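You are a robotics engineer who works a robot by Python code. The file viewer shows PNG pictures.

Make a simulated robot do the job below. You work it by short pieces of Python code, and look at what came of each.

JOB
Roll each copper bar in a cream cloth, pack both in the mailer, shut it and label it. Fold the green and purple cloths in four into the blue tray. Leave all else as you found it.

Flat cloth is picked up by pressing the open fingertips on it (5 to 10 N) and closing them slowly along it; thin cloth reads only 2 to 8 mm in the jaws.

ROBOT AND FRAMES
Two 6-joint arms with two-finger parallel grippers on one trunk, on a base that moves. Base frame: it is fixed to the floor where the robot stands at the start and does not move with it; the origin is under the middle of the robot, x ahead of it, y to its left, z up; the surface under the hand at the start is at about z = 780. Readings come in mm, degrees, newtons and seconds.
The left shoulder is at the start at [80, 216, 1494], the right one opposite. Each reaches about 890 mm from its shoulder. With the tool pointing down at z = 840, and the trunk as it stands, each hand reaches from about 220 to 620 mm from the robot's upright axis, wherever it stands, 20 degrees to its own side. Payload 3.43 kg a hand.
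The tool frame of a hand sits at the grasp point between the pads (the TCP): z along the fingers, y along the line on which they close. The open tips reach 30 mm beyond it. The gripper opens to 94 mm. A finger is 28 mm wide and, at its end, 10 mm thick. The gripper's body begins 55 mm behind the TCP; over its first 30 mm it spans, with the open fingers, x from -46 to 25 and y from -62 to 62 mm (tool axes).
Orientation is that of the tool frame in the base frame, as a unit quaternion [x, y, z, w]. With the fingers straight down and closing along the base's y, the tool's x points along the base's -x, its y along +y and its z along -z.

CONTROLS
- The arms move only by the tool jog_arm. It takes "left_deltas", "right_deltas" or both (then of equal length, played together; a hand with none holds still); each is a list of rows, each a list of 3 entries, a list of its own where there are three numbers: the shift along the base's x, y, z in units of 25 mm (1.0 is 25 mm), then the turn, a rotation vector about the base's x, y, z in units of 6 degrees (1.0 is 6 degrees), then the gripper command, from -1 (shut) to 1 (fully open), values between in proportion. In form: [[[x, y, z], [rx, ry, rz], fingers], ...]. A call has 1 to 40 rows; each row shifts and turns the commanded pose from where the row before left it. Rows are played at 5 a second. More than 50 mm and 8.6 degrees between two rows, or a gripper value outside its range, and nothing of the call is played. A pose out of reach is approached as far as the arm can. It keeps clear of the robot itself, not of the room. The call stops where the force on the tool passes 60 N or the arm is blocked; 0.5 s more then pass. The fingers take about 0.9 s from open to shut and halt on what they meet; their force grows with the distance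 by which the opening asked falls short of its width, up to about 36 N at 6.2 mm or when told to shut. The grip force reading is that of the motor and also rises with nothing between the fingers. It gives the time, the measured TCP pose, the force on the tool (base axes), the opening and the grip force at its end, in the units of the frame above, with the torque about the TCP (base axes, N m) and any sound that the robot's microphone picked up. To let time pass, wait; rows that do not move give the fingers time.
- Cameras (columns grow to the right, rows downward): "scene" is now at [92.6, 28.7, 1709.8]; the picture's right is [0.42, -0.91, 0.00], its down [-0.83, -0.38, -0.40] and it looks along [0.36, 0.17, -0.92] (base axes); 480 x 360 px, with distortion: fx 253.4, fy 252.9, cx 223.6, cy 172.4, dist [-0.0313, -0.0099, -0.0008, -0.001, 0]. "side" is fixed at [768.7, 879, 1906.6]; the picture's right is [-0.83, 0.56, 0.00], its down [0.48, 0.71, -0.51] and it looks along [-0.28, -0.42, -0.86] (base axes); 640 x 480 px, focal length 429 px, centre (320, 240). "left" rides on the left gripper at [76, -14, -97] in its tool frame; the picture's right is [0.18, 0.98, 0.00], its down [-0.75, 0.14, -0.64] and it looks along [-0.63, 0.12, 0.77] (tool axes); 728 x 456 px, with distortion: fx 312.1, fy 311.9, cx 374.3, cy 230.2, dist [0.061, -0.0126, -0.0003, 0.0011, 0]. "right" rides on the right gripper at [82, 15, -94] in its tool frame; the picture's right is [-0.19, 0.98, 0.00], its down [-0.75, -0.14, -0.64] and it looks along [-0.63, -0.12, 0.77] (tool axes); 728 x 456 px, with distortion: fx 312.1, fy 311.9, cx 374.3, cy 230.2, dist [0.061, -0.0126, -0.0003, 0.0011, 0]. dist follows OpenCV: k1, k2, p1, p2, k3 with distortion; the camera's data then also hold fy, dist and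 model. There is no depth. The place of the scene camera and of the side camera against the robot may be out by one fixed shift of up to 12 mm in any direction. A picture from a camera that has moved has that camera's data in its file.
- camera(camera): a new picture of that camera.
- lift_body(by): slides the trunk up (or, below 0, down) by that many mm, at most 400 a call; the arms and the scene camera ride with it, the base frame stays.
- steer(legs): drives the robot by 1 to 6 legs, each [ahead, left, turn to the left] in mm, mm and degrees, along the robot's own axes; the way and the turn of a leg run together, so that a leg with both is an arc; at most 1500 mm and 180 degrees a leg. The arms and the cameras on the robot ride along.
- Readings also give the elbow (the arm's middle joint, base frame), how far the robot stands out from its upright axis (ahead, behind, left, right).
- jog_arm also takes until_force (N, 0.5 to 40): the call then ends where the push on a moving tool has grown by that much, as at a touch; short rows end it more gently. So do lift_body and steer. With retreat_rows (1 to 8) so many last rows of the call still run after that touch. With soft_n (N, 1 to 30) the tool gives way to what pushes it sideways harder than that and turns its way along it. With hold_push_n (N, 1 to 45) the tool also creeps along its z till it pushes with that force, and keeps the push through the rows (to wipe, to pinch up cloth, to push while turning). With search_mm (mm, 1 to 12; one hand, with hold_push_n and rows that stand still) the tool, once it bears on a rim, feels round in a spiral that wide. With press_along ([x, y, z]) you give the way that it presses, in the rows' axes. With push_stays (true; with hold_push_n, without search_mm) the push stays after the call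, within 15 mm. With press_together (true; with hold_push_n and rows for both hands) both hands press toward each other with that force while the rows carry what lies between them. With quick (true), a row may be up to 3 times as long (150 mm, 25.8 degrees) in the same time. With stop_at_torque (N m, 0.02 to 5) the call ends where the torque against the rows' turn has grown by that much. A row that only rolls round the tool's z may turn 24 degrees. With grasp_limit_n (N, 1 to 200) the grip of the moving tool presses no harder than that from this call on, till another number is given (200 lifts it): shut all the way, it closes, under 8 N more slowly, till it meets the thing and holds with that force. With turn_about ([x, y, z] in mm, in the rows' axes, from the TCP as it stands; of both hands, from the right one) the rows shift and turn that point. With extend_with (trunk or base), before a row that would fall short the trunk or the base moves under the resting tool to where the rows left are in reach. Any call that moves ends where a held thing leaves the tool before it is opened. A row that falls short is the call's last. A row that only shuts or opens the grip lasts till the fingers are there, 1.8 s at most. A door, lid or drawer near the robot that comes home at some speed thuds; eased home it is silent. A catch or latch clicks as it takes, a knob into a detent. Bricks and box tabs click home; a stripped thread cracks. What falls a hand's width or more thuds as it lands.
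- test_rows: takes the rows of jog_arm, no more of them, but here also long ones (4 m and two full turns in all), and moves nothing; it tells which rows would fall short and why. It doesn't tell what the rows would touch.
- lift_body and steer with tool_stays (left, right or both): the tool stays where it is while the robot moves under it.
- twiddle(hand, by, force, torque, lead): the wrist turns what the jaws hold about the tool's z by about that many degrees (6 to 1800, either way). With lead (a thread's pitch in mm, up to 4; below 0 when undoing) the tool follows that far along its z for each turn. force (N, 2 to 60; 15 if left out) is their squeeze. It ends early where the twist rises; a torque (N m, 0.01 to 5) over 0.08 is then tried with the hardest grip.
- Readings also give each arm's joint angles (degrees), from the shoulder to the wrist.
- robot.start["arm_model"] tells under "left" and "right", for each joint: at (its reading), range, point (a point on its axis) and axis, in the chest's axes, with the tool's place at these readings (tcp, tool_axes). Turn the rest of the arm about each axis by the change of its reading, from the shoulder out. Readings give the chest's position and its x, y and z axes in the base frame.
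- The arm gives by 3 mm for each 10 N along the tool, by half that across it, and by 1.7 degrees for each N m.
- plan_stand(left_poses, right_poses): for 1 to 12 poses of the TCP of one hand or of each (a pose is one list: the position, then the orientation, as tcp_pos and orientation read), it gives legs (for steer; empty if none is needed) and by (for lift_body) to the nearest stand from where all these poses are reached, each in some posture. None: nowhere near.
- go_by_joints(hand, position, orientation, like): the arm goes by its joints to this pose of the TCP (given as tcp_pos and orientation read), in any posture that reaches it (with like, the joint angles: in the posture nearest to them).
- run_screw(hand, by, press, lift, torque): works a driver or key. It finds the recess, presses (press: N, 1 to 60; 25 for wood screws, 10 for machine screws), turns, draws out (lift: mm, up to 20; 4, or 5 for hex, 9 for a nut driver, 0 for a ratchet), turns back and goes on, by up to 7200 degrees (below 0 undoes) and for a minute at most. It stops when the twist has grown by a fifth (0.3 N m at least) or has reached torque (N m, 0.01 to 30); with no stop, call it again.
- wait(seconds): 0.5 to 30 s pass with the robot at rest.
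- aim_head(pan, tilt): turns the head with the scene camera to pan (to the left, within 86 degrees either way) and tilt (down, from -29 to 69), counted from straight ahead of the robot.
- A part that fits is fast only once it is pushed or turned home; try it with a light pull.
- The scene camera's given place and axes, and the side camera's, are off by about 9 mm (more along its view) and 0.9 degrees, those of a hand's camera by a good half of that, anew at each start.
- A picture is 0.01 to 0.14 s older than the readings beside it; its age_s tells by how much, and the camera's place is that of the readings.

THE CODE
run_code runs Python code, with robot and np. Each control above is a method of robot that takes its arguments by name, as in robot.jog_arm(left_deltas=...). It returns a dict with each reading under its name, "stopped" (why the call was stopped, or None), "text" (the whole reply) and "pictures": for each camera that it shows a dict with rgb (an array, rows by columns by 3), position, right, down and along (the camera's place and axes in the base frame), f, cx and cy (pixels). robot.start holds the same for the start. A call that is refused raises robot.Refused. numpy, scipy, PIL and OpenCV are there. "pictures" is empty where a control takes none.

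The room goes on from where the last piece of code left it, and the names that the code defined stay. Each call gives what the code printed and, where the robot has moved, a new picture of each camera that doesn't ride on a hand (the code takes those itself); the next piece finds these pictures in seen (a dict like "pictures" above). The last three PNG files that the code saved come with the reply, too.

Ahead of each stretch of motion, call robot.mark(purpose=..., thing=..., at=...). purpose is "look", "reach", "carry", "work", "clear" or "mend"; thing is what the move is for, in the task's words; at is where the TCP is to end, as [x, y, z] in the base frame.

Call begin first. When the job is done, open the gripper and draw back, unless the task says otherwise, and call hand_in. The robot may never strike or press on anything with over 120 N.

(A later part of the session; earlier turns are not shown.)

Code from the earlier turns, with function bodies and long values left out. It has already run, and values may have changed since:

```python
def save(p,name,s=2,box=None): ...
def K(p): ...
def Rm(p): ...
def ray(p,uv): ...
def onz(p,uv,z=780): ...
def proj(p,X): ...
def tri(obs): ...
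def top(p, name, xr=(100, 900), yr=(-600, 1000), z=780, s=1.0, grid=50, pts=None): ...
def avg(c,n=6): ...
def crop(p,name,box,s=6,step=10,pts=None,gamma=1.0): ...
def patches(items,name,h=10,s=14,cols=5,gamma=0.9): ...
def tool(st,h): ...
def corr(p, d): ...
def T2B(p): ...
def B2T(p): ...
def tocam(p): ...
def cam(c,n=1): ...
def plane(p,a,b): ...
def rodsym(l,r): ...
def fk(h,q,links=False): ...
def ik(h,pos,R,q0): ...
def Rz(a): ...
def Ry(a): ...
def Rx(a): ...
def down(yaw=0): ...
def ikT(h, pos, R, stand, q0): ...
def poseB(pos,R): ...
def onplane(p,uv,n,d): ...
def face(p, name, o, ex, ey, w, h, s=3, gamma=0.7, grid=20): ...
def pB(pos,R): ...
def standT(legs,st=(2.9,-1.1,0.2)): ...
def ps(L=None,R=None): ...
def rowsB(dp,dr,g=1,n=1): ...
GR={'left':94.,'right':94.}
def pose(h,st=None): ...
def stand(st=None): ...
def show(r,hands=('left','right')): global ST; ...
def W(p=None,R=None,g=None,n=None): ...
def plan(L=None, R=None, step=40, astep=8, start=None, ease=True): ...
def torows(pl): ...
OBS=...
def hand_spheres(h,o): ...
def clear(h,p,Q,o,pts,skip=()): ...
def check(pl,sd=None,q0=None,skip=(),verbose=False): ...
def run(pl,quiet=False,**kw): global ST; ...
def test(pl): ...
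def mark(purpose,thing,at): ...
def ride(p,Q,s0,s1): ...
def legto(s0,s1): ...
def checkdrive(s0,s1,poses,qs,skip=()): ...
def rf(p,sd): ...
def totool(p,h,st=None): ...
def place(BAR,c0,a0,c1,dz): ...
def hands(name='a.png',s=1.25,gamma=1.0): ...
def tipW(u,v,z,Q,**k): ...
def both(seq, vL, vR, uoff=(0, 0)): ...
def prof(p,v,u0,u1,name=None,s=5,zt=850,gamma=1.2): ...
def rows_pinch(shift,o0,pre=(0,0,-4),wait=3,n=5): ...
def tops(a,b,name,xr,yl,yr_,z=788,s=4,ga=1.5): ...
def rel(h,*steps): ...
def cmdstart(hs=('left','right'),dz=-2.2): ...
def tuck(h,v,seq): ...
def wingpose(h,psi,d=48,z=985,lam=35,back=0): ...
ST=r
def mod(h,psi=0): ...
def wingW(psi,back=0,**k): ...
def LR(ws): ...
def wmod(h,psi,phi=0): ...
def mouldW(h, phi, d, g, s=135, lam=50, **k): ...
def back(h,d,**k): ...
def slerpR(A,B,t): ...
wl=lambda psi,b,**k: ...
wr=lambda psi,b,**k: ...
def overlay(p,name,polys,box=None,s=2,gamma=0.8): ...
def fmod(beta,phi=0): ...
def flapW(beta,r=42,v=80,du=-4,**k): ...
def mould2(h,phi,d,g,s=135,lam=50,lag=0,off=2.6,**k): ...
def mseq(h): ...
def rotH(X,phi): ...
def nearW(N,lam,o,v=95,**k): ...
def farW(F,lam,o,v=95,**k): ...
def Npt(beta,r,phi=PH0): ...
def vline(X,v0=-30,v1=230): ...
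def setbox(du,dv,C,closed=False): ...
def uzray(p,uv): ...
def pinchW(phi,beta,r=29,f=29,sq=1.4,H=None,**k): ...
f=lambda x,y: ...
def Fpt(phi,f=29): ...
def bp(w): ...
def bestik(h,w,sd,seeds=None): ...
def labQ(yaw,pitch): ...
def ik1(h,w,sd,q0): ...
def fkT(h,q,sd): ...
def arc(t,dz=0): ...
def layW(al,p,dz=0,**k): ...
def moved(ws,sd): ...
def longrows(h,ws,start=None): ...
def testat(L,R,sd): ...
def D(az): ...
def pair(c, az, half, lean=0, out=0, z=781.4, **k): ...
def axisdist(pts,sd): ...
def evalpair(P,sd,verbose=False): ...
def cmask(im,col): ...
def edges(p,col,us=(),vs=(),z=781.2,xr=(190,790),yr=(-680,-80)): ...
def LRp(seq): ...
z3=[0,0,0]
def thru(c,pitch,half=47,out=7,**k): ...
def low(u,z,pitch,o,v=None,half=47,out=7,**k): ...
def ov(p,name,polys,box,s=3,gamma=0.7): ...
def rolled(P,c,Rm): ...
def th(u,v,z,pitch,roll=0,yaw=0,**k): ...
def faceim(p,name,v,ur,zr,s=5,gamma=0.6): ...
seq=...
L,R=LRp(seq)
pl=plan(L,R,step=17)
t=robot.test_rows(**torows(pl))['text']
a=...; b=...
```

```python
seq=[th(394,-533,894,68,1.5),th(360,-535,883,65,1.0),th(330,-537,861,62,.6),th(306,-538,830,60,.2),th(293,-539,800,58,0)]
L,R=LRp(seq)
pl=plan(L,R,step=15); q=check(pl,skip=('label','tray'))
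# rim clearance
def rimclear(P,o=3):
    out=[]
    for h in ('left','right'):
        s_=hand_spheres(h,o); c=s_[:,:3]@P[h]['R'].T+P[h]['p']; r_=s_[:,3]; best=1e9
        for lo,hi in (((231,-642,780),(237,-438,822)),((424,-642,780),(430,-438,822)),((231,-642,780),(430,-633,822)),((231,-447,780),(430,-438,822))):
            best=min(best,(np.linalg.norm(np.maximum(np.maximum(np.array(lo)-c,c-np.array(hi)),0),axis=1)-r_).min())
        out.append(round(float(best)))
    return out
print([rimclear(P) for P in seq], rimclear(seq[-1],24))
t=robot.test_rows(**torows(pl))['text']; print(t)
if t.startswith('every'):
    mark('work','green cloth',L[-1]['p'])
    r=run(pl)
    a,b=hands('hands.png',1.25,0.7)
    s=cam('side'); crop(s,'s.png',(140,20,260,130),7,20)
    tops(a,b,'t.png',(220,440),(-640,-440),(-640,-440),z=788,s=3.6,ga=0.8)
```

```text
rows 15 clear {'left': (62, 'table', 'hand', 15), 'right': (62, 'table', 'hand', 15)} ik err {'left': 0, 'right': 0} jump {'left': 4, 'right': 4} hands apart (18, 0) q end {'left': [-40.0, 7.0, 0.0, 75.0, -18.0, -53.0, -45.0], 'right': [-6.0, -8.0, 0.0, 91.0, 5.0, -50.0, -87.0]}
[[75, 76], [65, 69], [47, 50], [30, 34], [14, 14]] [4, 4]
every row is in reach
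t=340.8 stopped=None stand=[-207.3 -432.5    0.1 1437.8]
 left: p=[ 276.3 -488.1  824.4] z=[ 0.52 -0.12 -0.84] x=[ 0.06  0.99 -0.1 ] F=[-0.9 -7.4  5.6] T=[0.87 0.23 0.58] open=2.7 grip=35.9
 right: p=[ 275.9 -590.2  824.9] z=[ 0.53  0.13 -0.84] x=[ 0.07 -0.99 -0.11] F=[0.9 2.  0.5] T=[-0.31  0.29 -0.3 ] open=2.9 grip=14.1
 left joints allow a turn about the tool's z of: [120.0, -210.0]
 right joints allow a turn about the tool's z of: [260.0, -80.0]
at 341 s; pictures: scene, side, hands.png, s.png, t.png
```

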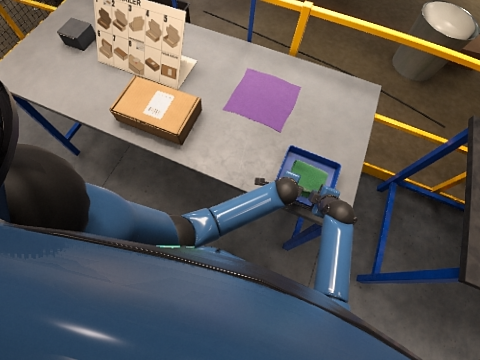

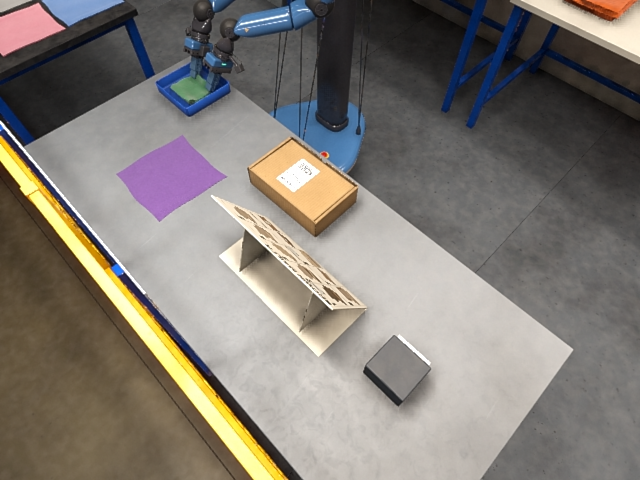

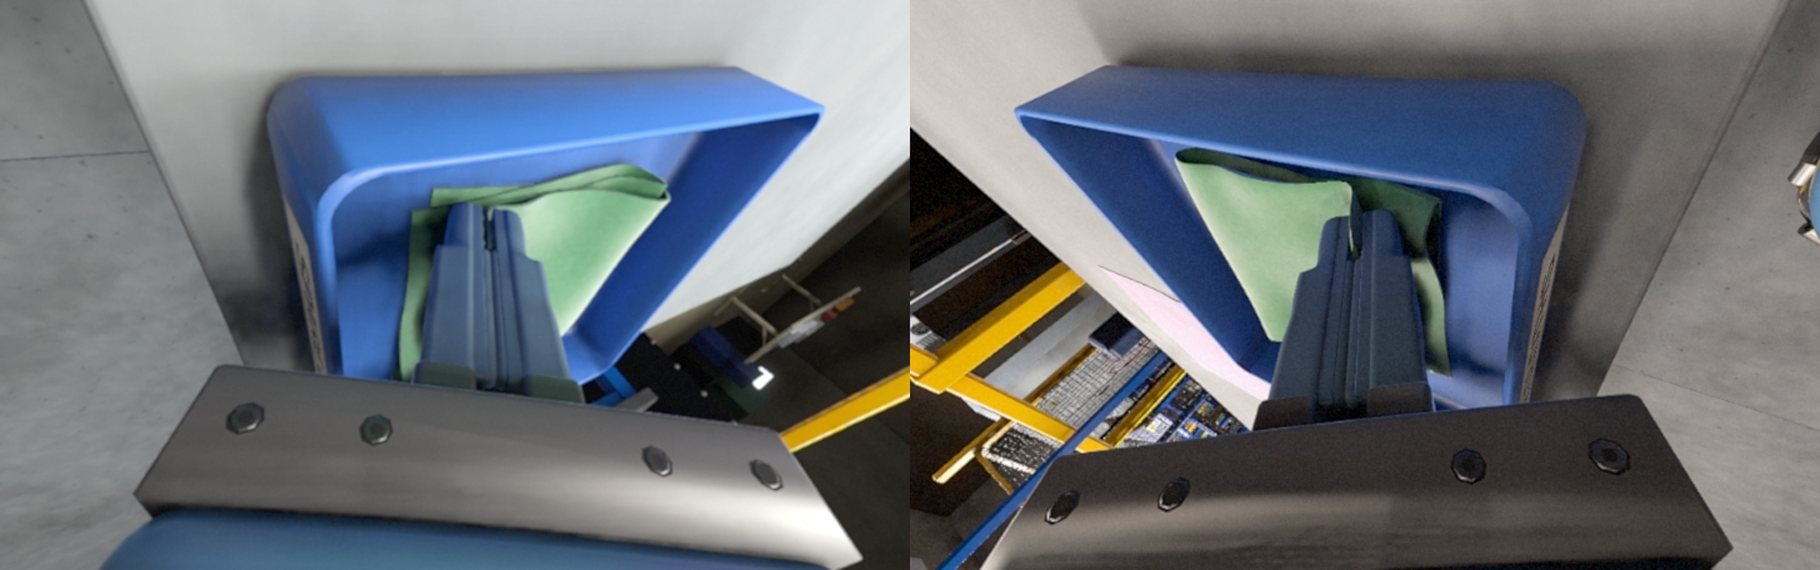

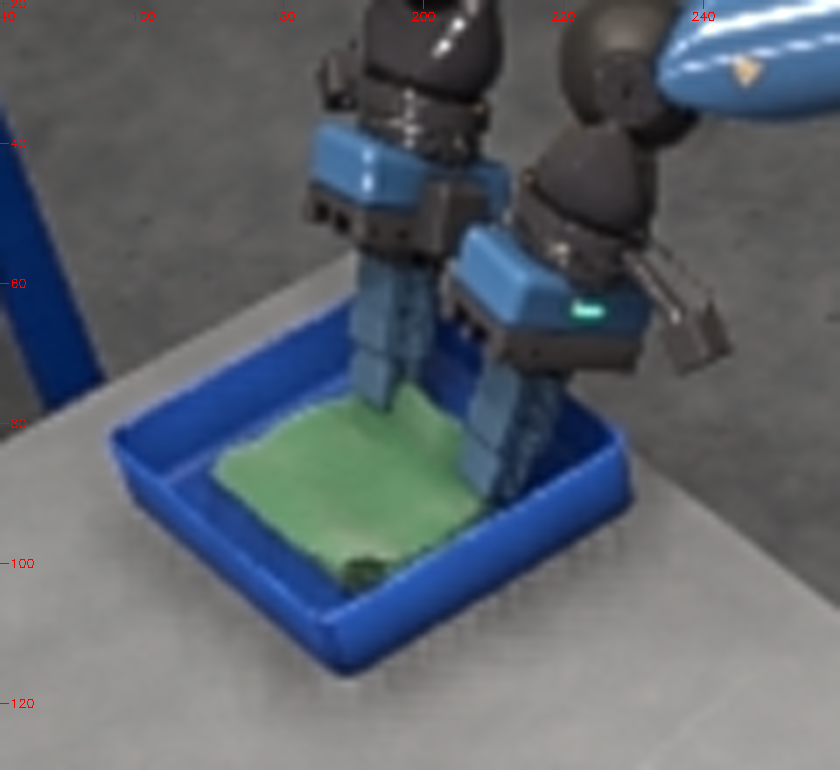

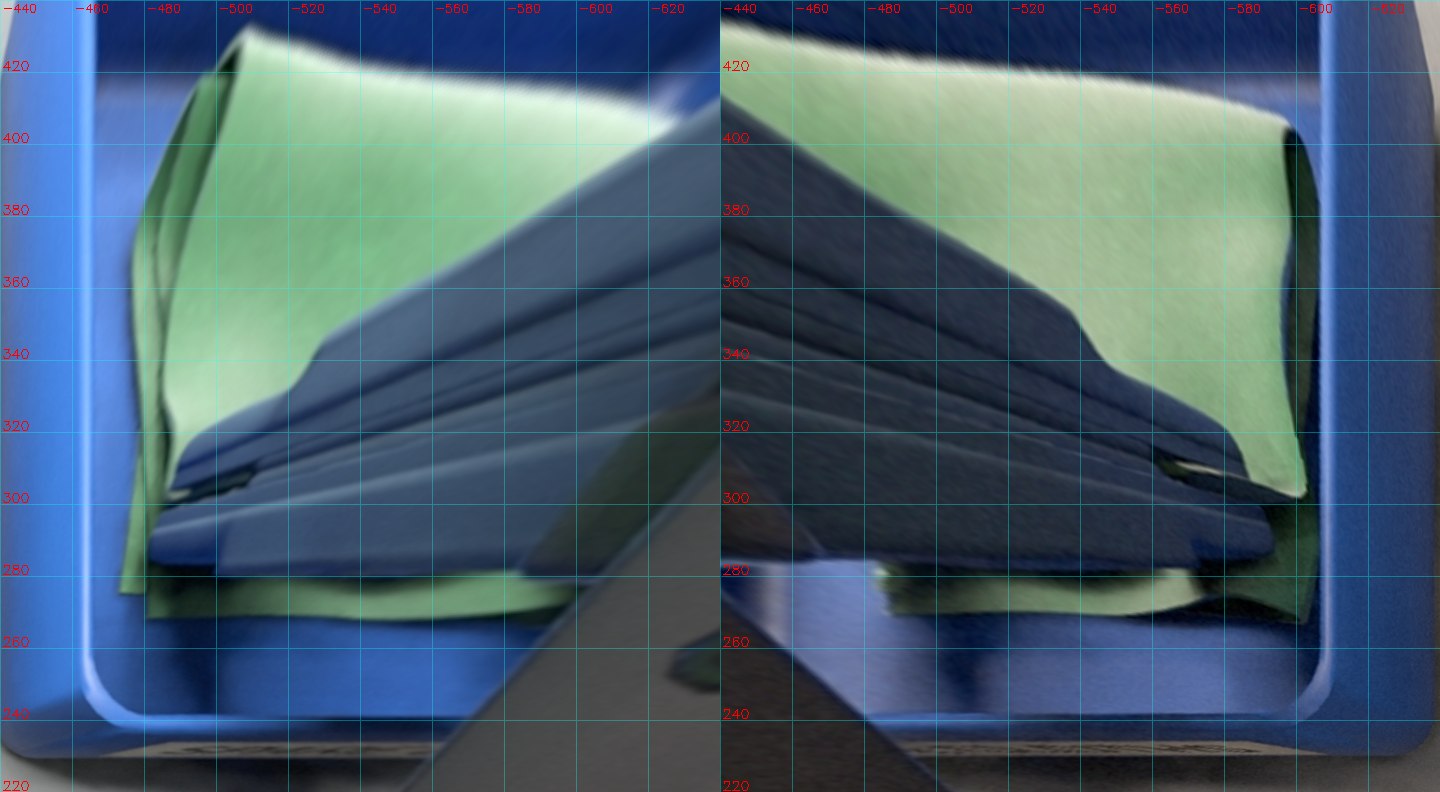

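```python
seq=[low(278,801,67,22,v=-539),low(266,809,78,30,v=-539),low(272,845,84,34,v=-535),low(290,885,88,34,v=-522,half=52)]
print([rimclear(P,P['left']['g']) for P in seq])
L,R=LRp(seq)
st={h:(pose(h)[0],pose(h)[1],13) for h in ('left','right')}
pl=plan(L,R,step=17,start=st); q=check(pl,skip=('label','tray'))
rows=torows(pl); rows={k:[[z3,z3,13/47-1]]+v for k,v in rows.items()}
t=robot.test_rows(**rows)['text']; print(t)
if t.startswith('every'):
    mark('clear','green cloth',L[-1]['p'])
    r=robot.jog_arm(**rows); show(r); GR['left']=GR['right']=34
    a,b=hands('hands.png',1.25,0.7)
    s=cam('side'); crop(s,'s.png',(140,20,260,130),7,20)
    tops(a,b,'t.png',(220,440),(-640,-440),(-640,-440),z=790,s=3.6,ga=0.8)
```

```text
[[14, 14], [14, 14], [35, 35], [63, 77]]
rows 10 clear {'left': (61, 'table', 'hand', 0), 'right': (61, 'table', 'hand', 0)} ik err {'left': 0, 'right': 0} jump {'left': 7, 'right': 10} hands apart (19, 2) q end {'left': [-28.0, 21.0, 0.0, 77.0, 5.0, -93.0, -62.0], 'right': [-6.0, 12.0, 0.0, 90.0, 7.0, -99.0, -83.0]}
every row is in reach
t=344.0 stopped=None stand=[-207.2 -432.6    0.1 1437.8]
 left: p=[ 306.6 -466.5  915.5] z=[ 0.03 -0.12 -0.99] x=[ 0.01  0.99 -0.12] F=[ 1.3 -4.8  5.1] T=[ 0.58  0.17 -0.06] open=33.7 grip=0.0
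 right: p=[ 305.7 -577.3  915.5] z=[ 0.04  0.12 -0.99] x=[-0.   -0.99 -0.12] F=[ 1.2  2.3 -0.6] T=[-0.44  0.25 -0.26] open=34.0 grip=0.1
 left joints allow a turn about the tool's z of: [110.0, -230.0]
 right joints allow a turn about the tool's z of: [250.0, -90.0]
at 344 s; pictures: scene, side, hands.png, s.png, t.png
```

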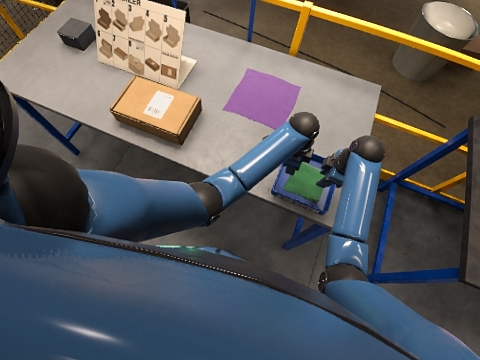

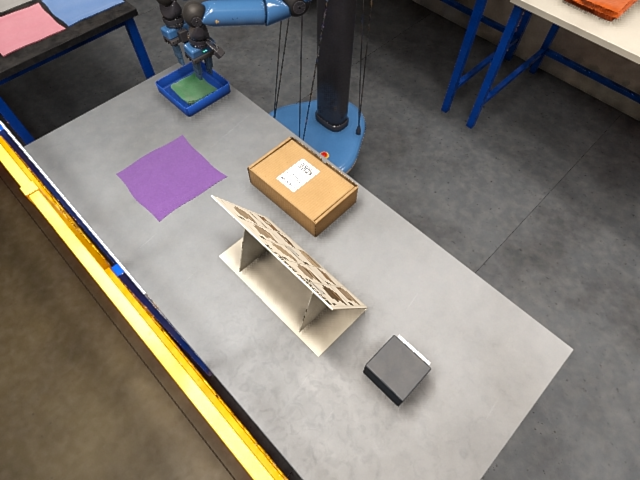

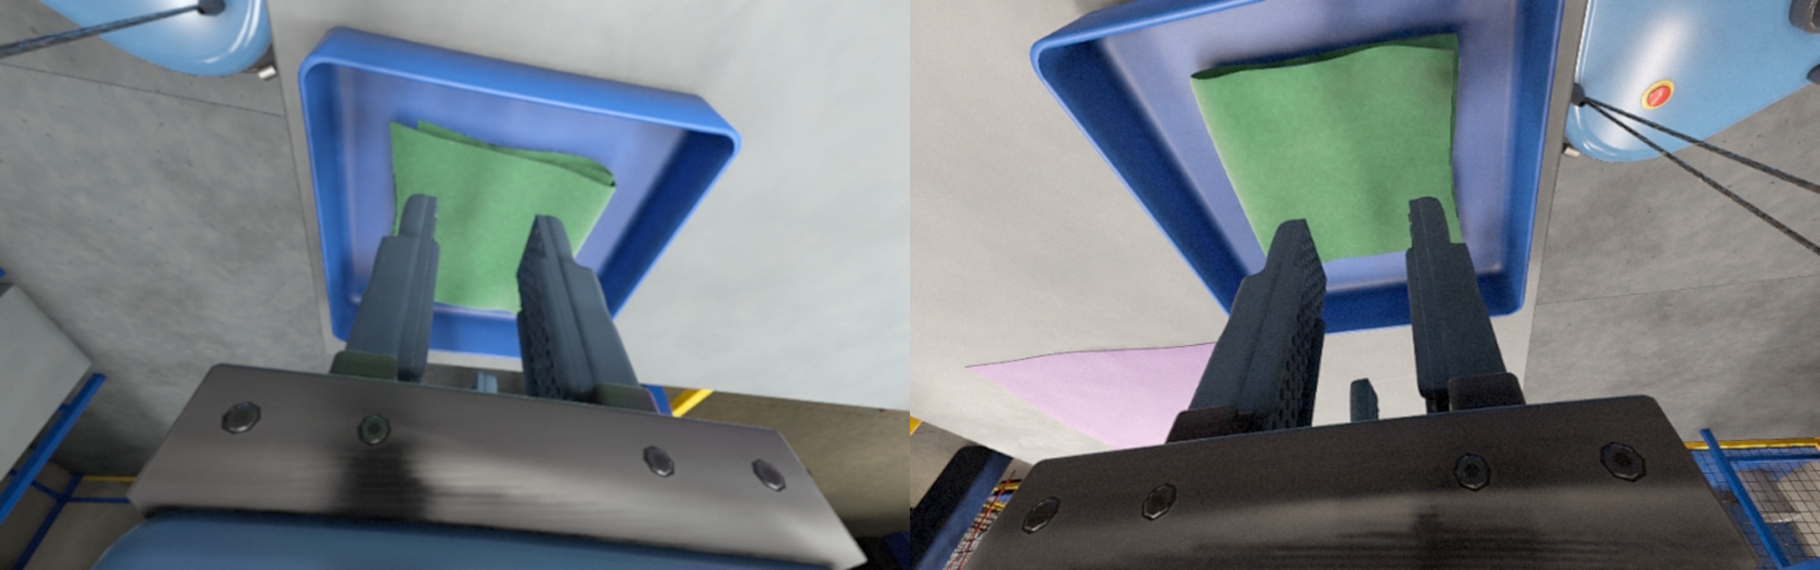

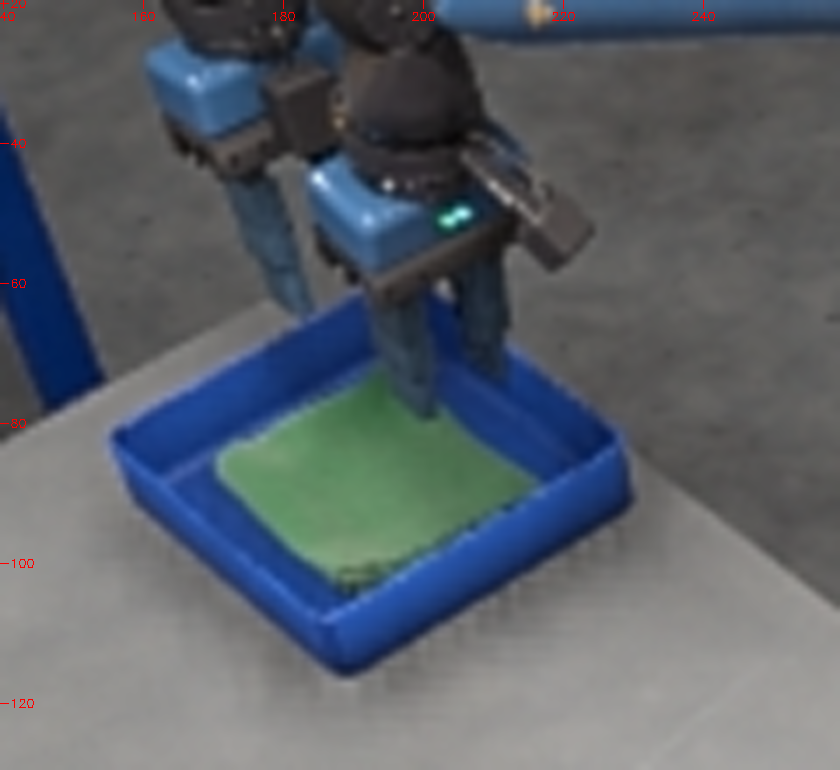

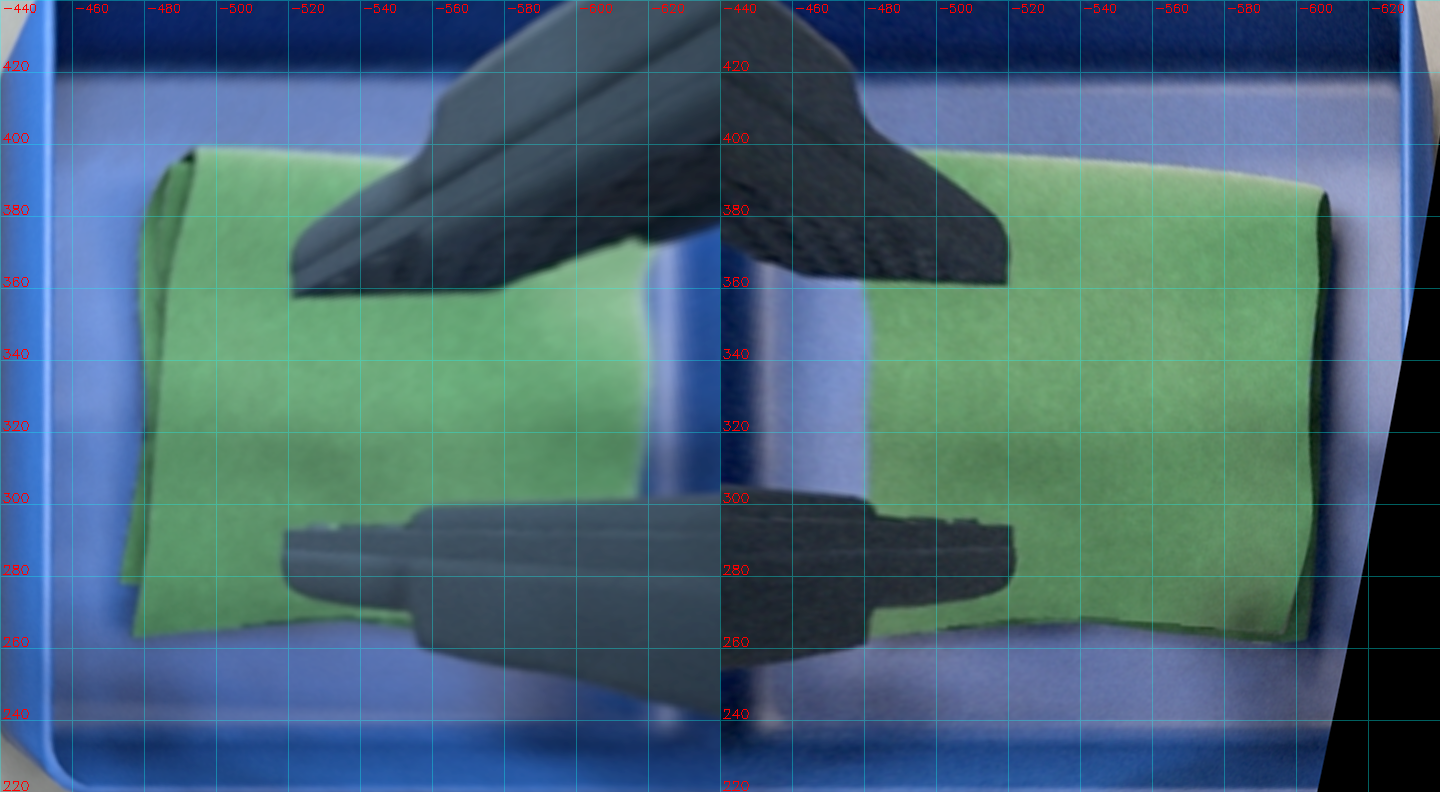

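```python
sc=cam('scene'); s=cam('side')
for p_ in (sc,s):
    edges(p_,'purple',us=(520,626,735),vs=(-150,-161,-261,-361,-372))
top(sc,'sc.png',(450,800),(-430,-90),781.2,2.5,50)
for sd in [(40,-300,0,1438),(45,-280,0,1438),(30,-300,0,1420),(40,-300,0,1400)]:
    print(sd); sd=np.array(sd,float)
    for P in (pair((629,-261),90,100,z=778),pair((629,-261),90,100,z=905)): evalpair(P,sd,True)
print(ST['text'][-900:])
```

```text
u 520 v -132.0 -376.0 mid -254.0 w 244.0
  u 626 v -136.0 -396.5 mid -266.25 w 260.5
  u 735 v -140.0 -392.0 mid -266.0 w 252.0
  v -150 u 754.0 498.5 mid 626.25 w 255.5
  v -161 u 755.5 500.0 mid 627.75 w 255.5
  v -261 u 759.0 500.5 mid 629.75 w 258.5
  v -361 u 750.0 494.5 mid 622.25 w 255.5
  v -372 u 750.0 511.0 mid 630.5 w 239.0
  u 520 v -132.0 -388.5 mid -260.25 w 256.5
  u 626 v -135.0 -398.0 mid -266.5 w 263.0
  u 735 v -139.0 -394.5 mid -266.75 w 255.5
  v -150 u 759.5 500.5 mid 630.0 w 259.0
  v -161 u 759.5 502.5 mid 631.0 w 257.0
  v -261 u 765.5 502.5 mid 634.0 w 263.0
  v -361 u 755.0 497.0 mid 626.0 w 258.0
  v -372 u 755.0 496.0 mid 625.5 w 259.0
(40, -300, 0, 1438)
    [([-9, 33, 0, 37, 0, -70, -81], np.float64(0.0), 355, (80, 'table')), ([-17, 41, 0, 23, 0, -63, -73], np.float64(0.0), 360, (80, 'table'))] apart 100
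    [([-9, 27, 0, 72, 0, -98, -81], np.float64(0.0), 330, (144, 'card8')), ([-17, 30, 0, 66, 0, -96, -73], np.float64(0.0), 322, (207, 'table'))] apart 100
(45, -280, 0, 1438)
    [([-11, 32, 0, 38, 0, -71, -79], np.float64(0.0), 347, (80, 'table')), ([-15, 35, 0, 33, 0, -68, -75], np.float64(0.0), 347, (80, 'table'))] apart 100
    [([-11, 26, 0, 72, 0, -98, -79], np.float64(0.0), 324, (144, 'card8')), ([-15, 28, 0, 70, 0, -98, -75], np.float64(0.0), 320, (207, 'table'))] apart 100
(30, -300, 0, 1420)
    [([-8, 33, 0, 40, 0, -74, -82], np.float64(0.0), 357, (80, 'table')), ([-17, 40, 0, 28, 0, -68, -73], np.float64(0.0), 359, (80, 'table'))] apart 100
    [([-8, 29, 0, 72, 0, -100, -82], np.float64(0.0), 338, (144, 'card8')), ([-17, 32, 0, 66, 0, -98, -73], np.float64(0.0), 329, (207, 'table'))] apart 100
(40, -300, 0, 1400)
    [([-9, 29, 0, 52, 0, -81, -81], np.float64(0.0), 339, (80, 'table')), ([-17, 33, 0, 44, 0, -77, -73], np.float64(0.0), 334, (80, 'table'))] apart 100
    [([-9, 27, 0, 78, 0, -105, -81], np.float64(0.0), 332, (144, 'card8')), ([-17, 30, 0, 73, 0, -103, -73], np.float64(0.0), 323, (207, 'table'))] apart 100
t_ft_torque: [0.54, 0.28, -0.06]
left_opening: 33.7
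left_finger_force: 0.0
left_joint angles: [-27.9, 20.8, 0.0, 77.1, 5.2, -92.9, -62.2]
left_elbow: [71.0, -284.0, 1112.0]
right_tcp_pos: [408.5, -509.8, 915.5]
right_orientation: [0.768, -0.638, -0.034, -0.053]
right_contact_force: [0.7, 2.5, -0.6]
right_ft_torque: [-0.48, 0.16, -0.26]
right_opening: 34.0
right_finger_force: 0.1
right_joint angles: [-6.1, 11.6, 0.0, 90.3, 6.7, -98.8, -82.4]
right_elbow: [100.9, -628.0, 1090.0]
left joints allow a turn about the tool's z of: [110.0, -230.0]
right joints allow a turn about the tool's z of: [250.0, -90.0]
trunk travel left (down, up): [-769.0, 71.0]
robot x, y, heading: [-120.3, -464.2, 11.0]
stands out: [560.0, 400.0, 350.0, 330.0]
chest position: [-122.5, -463.8, 1437.8]
chest axes: [[0.9819, 0.1893, -0.0001], [-0.1893, 0.9819, 0.0001], [0.0002, -0.0001, 1.0]]
head pan, tilt: [24.6, 66.6]
at 344 s; pictures: sc.png
```

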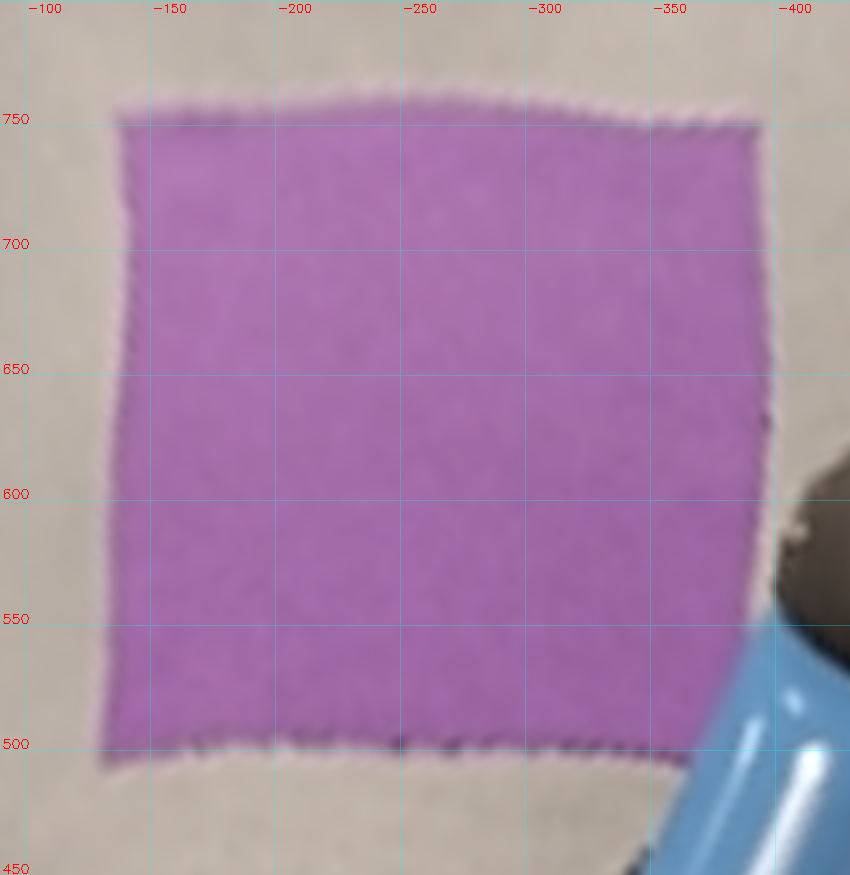

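```python
C2=np.array([45,-280,0,1438.])
qs={h:ST[h+'_joint angles'] for h in ('left','right')}
leg=checkdrive(stand(),C2,{h:pose(h) for h in ('left','right')},qs,skip=('label',))
print({k:(np.array(v[0]).tolist(),np.array(v[1]).tolist()) for k,v in OBS.items() if k in ('card0','card8','box','tray','disp')}, list(OBS))
```

```text
leg [252.4 152.4  -0.1] {'left': (62, 'tray', 'finger', np.float64(0.0)), 'right': (62, 'tray', 'finger', np.float64(0.0))}
{'disp': ([540, 611, 780], [651, 734, 854]), 'tray': ([232, -642, 780], [430, -438, 822]), 'card0': ([510.0, 88.0, 780.0], [527.0, 509.0, 806.5]), 'card8': ([632.4, 88.0, 992.0], [649.4, 509.0, 1018.5]), 'box': ([274, -55, 780], [459, 244, 861])} ['disp', 'label', 'tray', 'card0', 'card1', 'card2', 'card3', 'card4', 'card5', 'card6', 'card7', 'card8', 'card9', 'box']
at 344 s; pictures: none, as the robot has not moved
```

```python
P=pair((629,-265),90,100,z=822,g=34)
mark('reach','purple cloth',P['left']['p'])
r=robot.steer(legs=[leg]); show(r)
if not r['stopped']:
    P1=pair((615,-290),90,88,out=2,z=858,g=34)
    L,R=LRp([P1,P]); pl=plan(L,R,step=40); q=check(pl,skip=('label',))
    t=robot.test_rows(**torows(pl))['text']; print(t)
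    if t.startswith('every'):
        r=run(pl)
        a,b=hands('hands.png',1.25,0.9)
        for p_ in (a,b): edges(p_,'purple',us=(520,580,680,735),vs=(-150,-165,-200,-261,-330,-365,-375))
        tops(a,b,'t.png',(470,790),(-330,-100),(-430,-200),z=781.2,s=3,ga=1.0)
```

```text
t=347.4 stopped=None stand=[  49.2 -282.4    0.1 1437.8]
 left: p=[ 562.8 -316.6  915.3] z=[ 0.03 -0.12 -0.99] x=[ 0.01  0.99 -0.12] F=[-0.1 -5.1  4.2] T=[ 0.68 -0.01  0.11] open=33.7 grip=0.0
 right: p=[ 562.4 -427.3  915.2] z=[ 0.04  0.12 -0.99] x=[-0.   -0.99 -0.12] F=[0.3 1.8 0.5] T=[-0.41  0.17 -0.19] open=34.0 grip=0.1
rows 7 clear {'left': (124, 'table', 'hand', 7), 'right': (124, 'table', 'hand', 7)} ik err {'left': 0, 'right': 0} jump {'left': 6, 'right': 7} hands apart (28, 0) q end {'left': [-11.0, 27.0, 0.0, 55.0, 0.0, -83.0, -79.0], 'right': [-15.0, 29.0, 0.0, 53.0, 0.0, -82.0, -75.0]}
every row is in reach
t=349.3 stopped=None stand=[  48.1 -283.2    0.1 1437.8]
 left: p=[ 628.9 -165.7  852.5] z=[-0. -0. -1.] x=[ 0.  1. -0.] F=[ 1.3 -4.5  5.2] T=[ 0.45  0.24 -0.06] open=33.7 grip=0.1
 right: p=[ 628.  -365.8  852. ] z=[-0.  0. -1.] x=[ 0. -1. -0.] F=[0.7 2.1 1.2] T=[-0.33  0.07 -0.26] open=34.0 grip=0.1
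 left joints allow a turn about the tool's z of: [90.0, -250.0]
 right joints allow a turn about the tool's z of: [240.0, -90.0]
  u 520 v -132.0 -316.0 mid -224.0 w 184.0
  u 580 v -134.5 -232.5 mid -183.5 w 98.0
  u 680 v -141.0 -316.0 mid -228.5 w 175.0
  u 735 v -140.0 -248.5 mid -194.25 w 108.5
  v -150 u 758.5 502.5 mid 630.5 w 256.0
  v -165 u 760.0 504.5 mid 632.25 w 255.5
  v -200 u 759.0 507.0 mid 633.0 w 252.0
  v -261 u 763.0 504.0 mid 633.5 w 259.0
  u 520 v -171.0 -389.0 mid -280.0 w 218.0
  u 580 v -290.0 -393.5 mid -341.75 w 103.5
  u 680 v -172.0 -398.0 mid -285.0 w 226.0
  u 735 v -284.0 -395.5 mid -339.75 w 111.5
  v -200 u 702.0 507.0 mid 604.5 w 195.0
  v -261 u 762.0 504.0 mid 633.0 w 258.0
  v -330 u 755.5 503.0 mid 629.25 w 252.5
  v -365 u 753.5 498.0 mid 625.75 w 255.5
  v -375 u 753.5 496.5 mid 625.0 w 257.0
at 349 s; pictures: scene, side, hands.png, t.png
```

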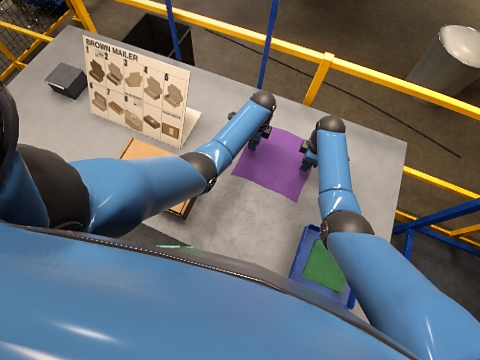

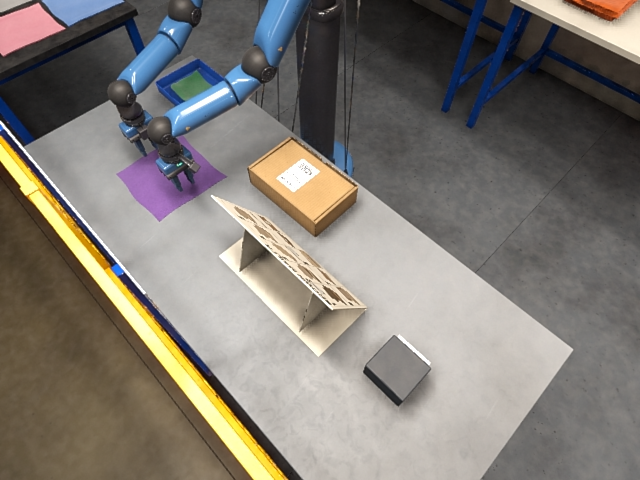

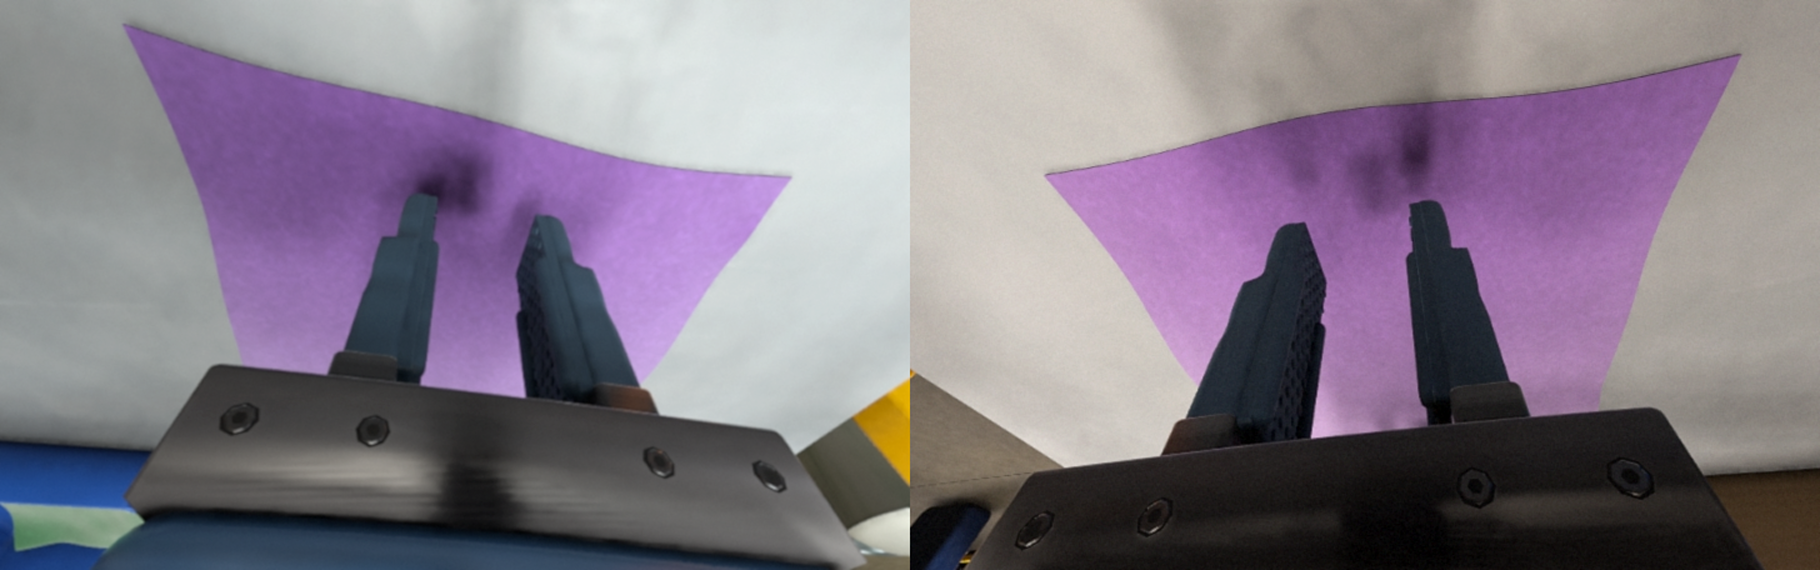

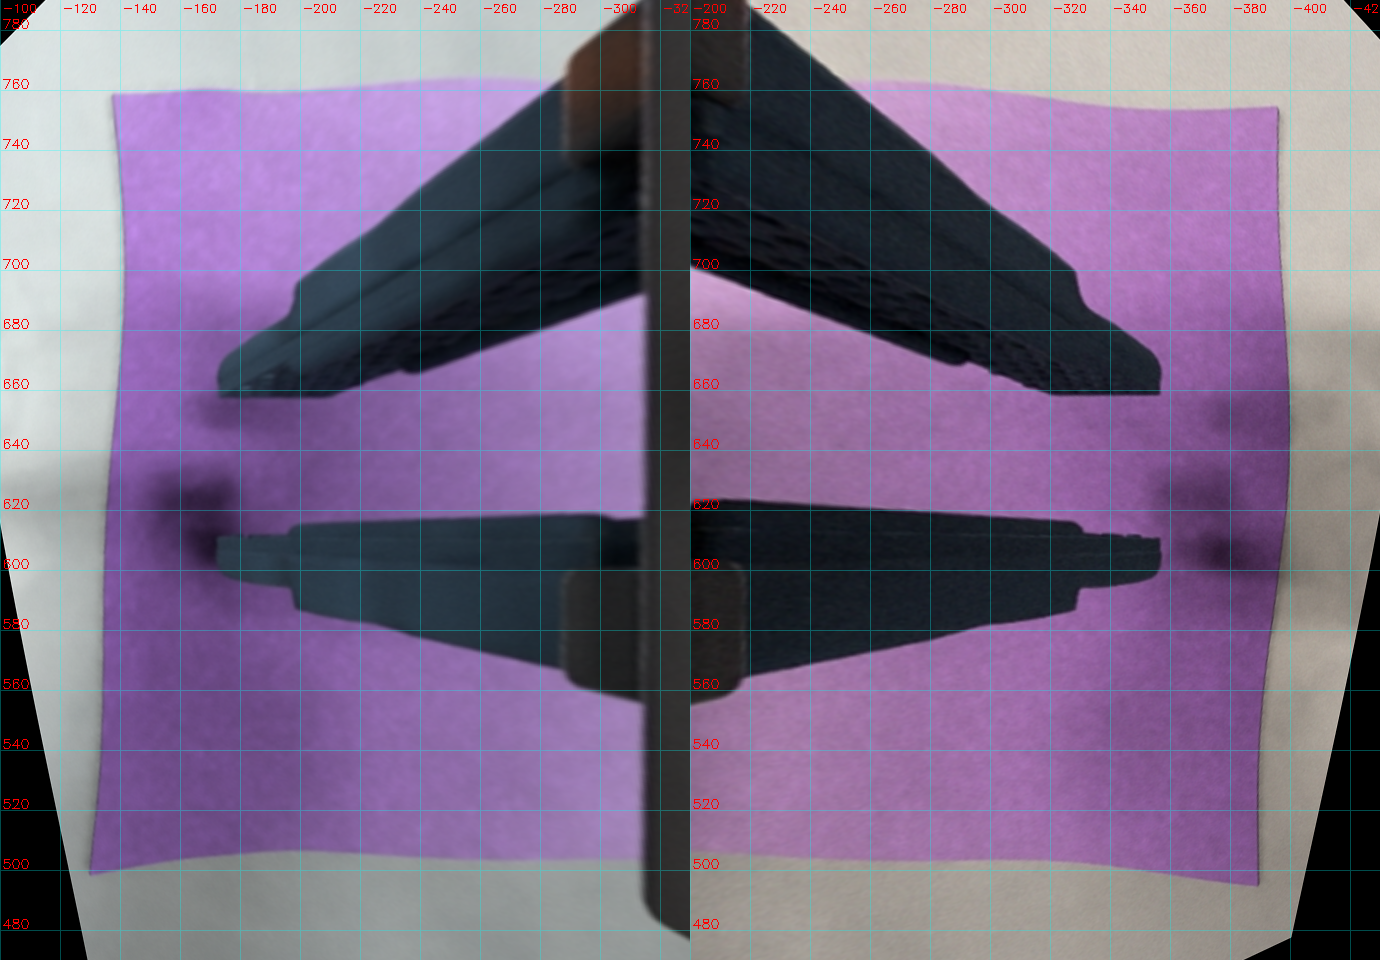

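```python
P=pair((629.8,-266),88.7,100,z=785.6,g=34)
L,R=LRp([P]); pl=plan(L,R,step=20)
mark('reach','purple cloth',P['left']['p'])
r=run(pl)
r=robot.jog_arm(left_deltas=rows_pinch((0,0,0),34,pre=(0,0,-4.5),n=7),right_deltas=rows_pinch((0,0,0),34,pre=(0,0,-4.5),n=7),hold_push_n=13)
show(r); GR['left']=GR['right']=0
a,b=hands('hands.png',1.25,0.9)
```

```text
t=350.7 stopped=None stand=[  48.1 -282.9    0.1 1437.8]
 left: p=[ 631.5 -165.7  815.9] z=[-0.  0. -1.] x=[0.02 1.   0.  ] F=[ 1.5 -6.6  5.8] T=[ 0.79  0.26 -0.11] open=33.7 grip=0.1
 right: p=[ 628.4 -365.8  816.2] z=[ 0.  0. -1.] x=[-0.02 -1.   -0.  ] F=[-0.1  1.5  0.3] T=[-0.19  0.05 -0.14] open=34.0 grip=0.0
 left joints allow a turn about the tool's z of: [90.0, -250.0]
 right joints allow a turn about the tool's z of: [240.0, -90.0]
t=355.4 stopped=None stand=[  45.1 -282.9    0.1 1437.9]
 left: p=[ 631.2 -166.5  811.7] z=[ 0.01  0.   -1.  ] x=[0.02 1.   0.  ] F=[ 1.2 -3.8 15.2] T=[ 0.52  0.26 -0.02] open=2.4 grip=36.0
 right: p=[ 628.9 -364.6  811.7] z=[ 0.01 -0.01 -1.  ] x=[-0.02 -1.    0.01] F=[-2.   1.  12.5] T=[-0.45 -0.11 -0.38] open=2.2 grip=35.5
 left_mean force: [1.71, -4.55, 12.78]
 right_mean force: [-1.0, 0.43, 13.05]
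 left joints allow a turn about the tool's z of: [90.0, -250.0]
 right joints allow a turn about the tool's z of: [240.0, -90.0]
at 355 s; pictures: scene, side, hands.png
```

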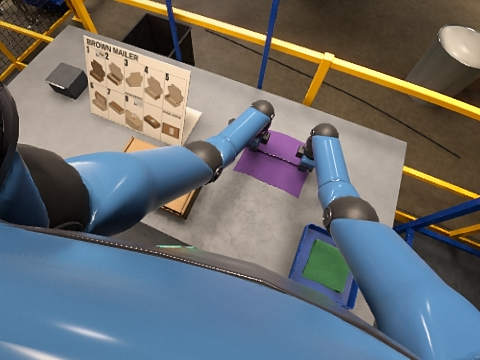

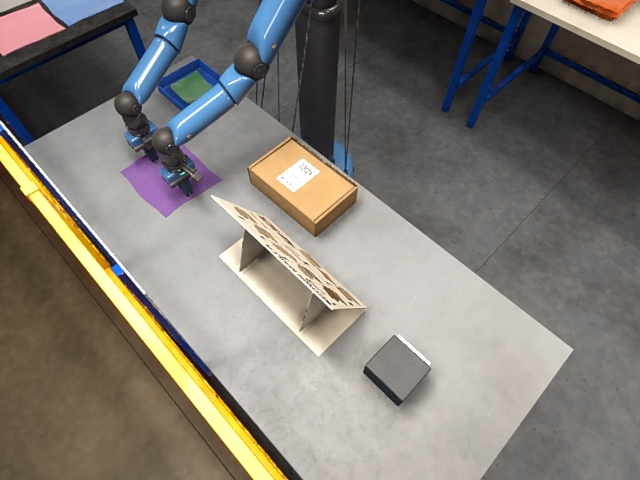

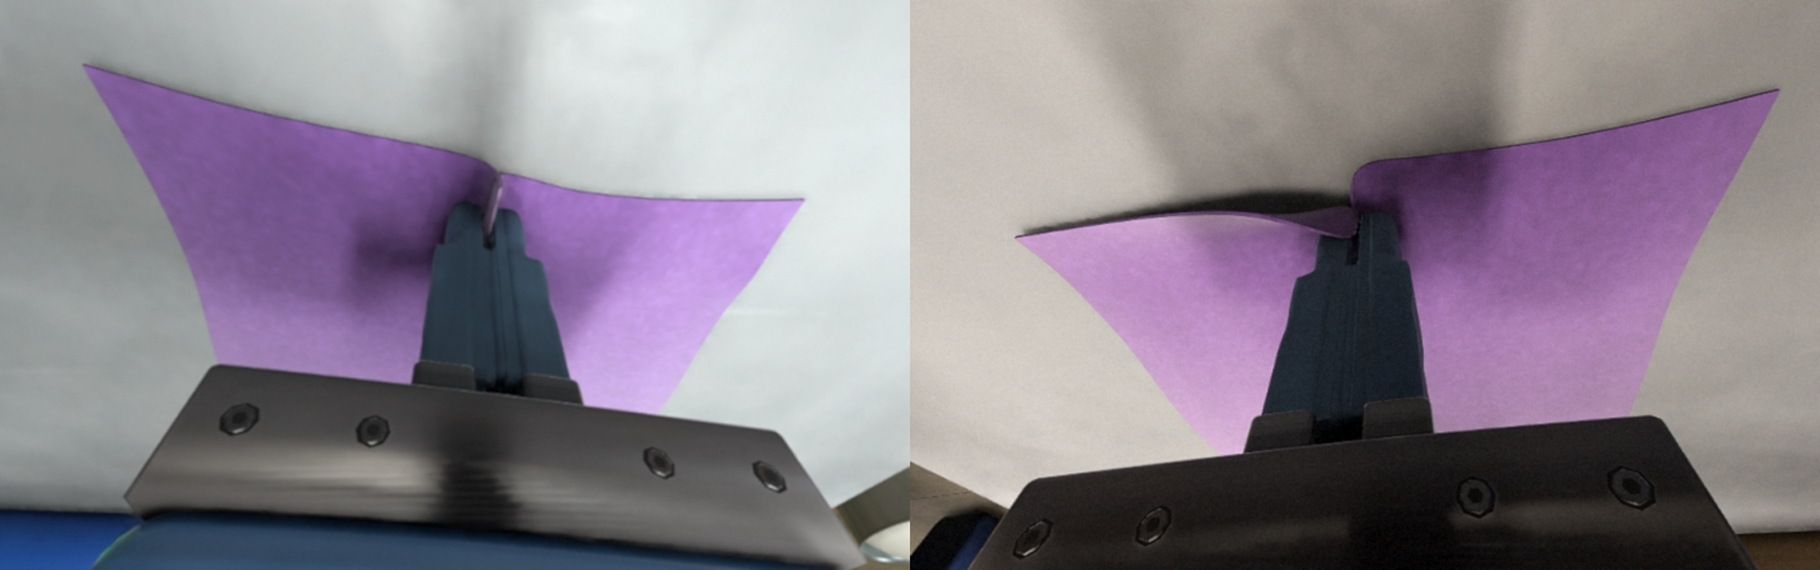

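```python
for p_ in (a,b): edges(p_,'purple',us=(520,735),vs=(-150,-165,-200,-261,-330,-365,-375))
tops(a,b,'t.png',(490,770),(-290,-110),(-420,-240),z=781.2,s=3.6,ga=0.8)
crop(b,'r.png',(240,110,420,240),6,20,gamma=0.6)
print(pose('left')[0],pose('right')[0])
```

```text
u 520 v -130.0 -147.0 mid -138.5 w 17.0
  u 735 v -135.0 -260.5 mid -197.75 w 125.5
  v -150 u 736.5 520.5 mid 628.5 w 216.0
  v -165 u 738.5 522.5 mid 630.5 w 216.0
  v -200 u 739.5 525.0 mid 632.25 w 214.5
  v -261 u 727.5 708.5 mid 718.0 w 19.0
  u 520 v -332.5 -389.0 mid -360.75 w 56.5
  u 735 v -238.0 -392.0 mid -315.0 w 154.0
  v -261 u 742.5 521.5 mid 632.0 w 221.0
  v -330 u 739.5 520.5 mid 630.0 w 219.0
  v -365 u 738.0 516.0 mid 627.0 w 222.0
  v -375 u 738.5 515.0 mid 626.75 w 223.5
[ 631.18 -166.52  811.7 ] [ 628.92 -364.61  811.7 ]
at 355 s; pictures: t.png, r.png
```

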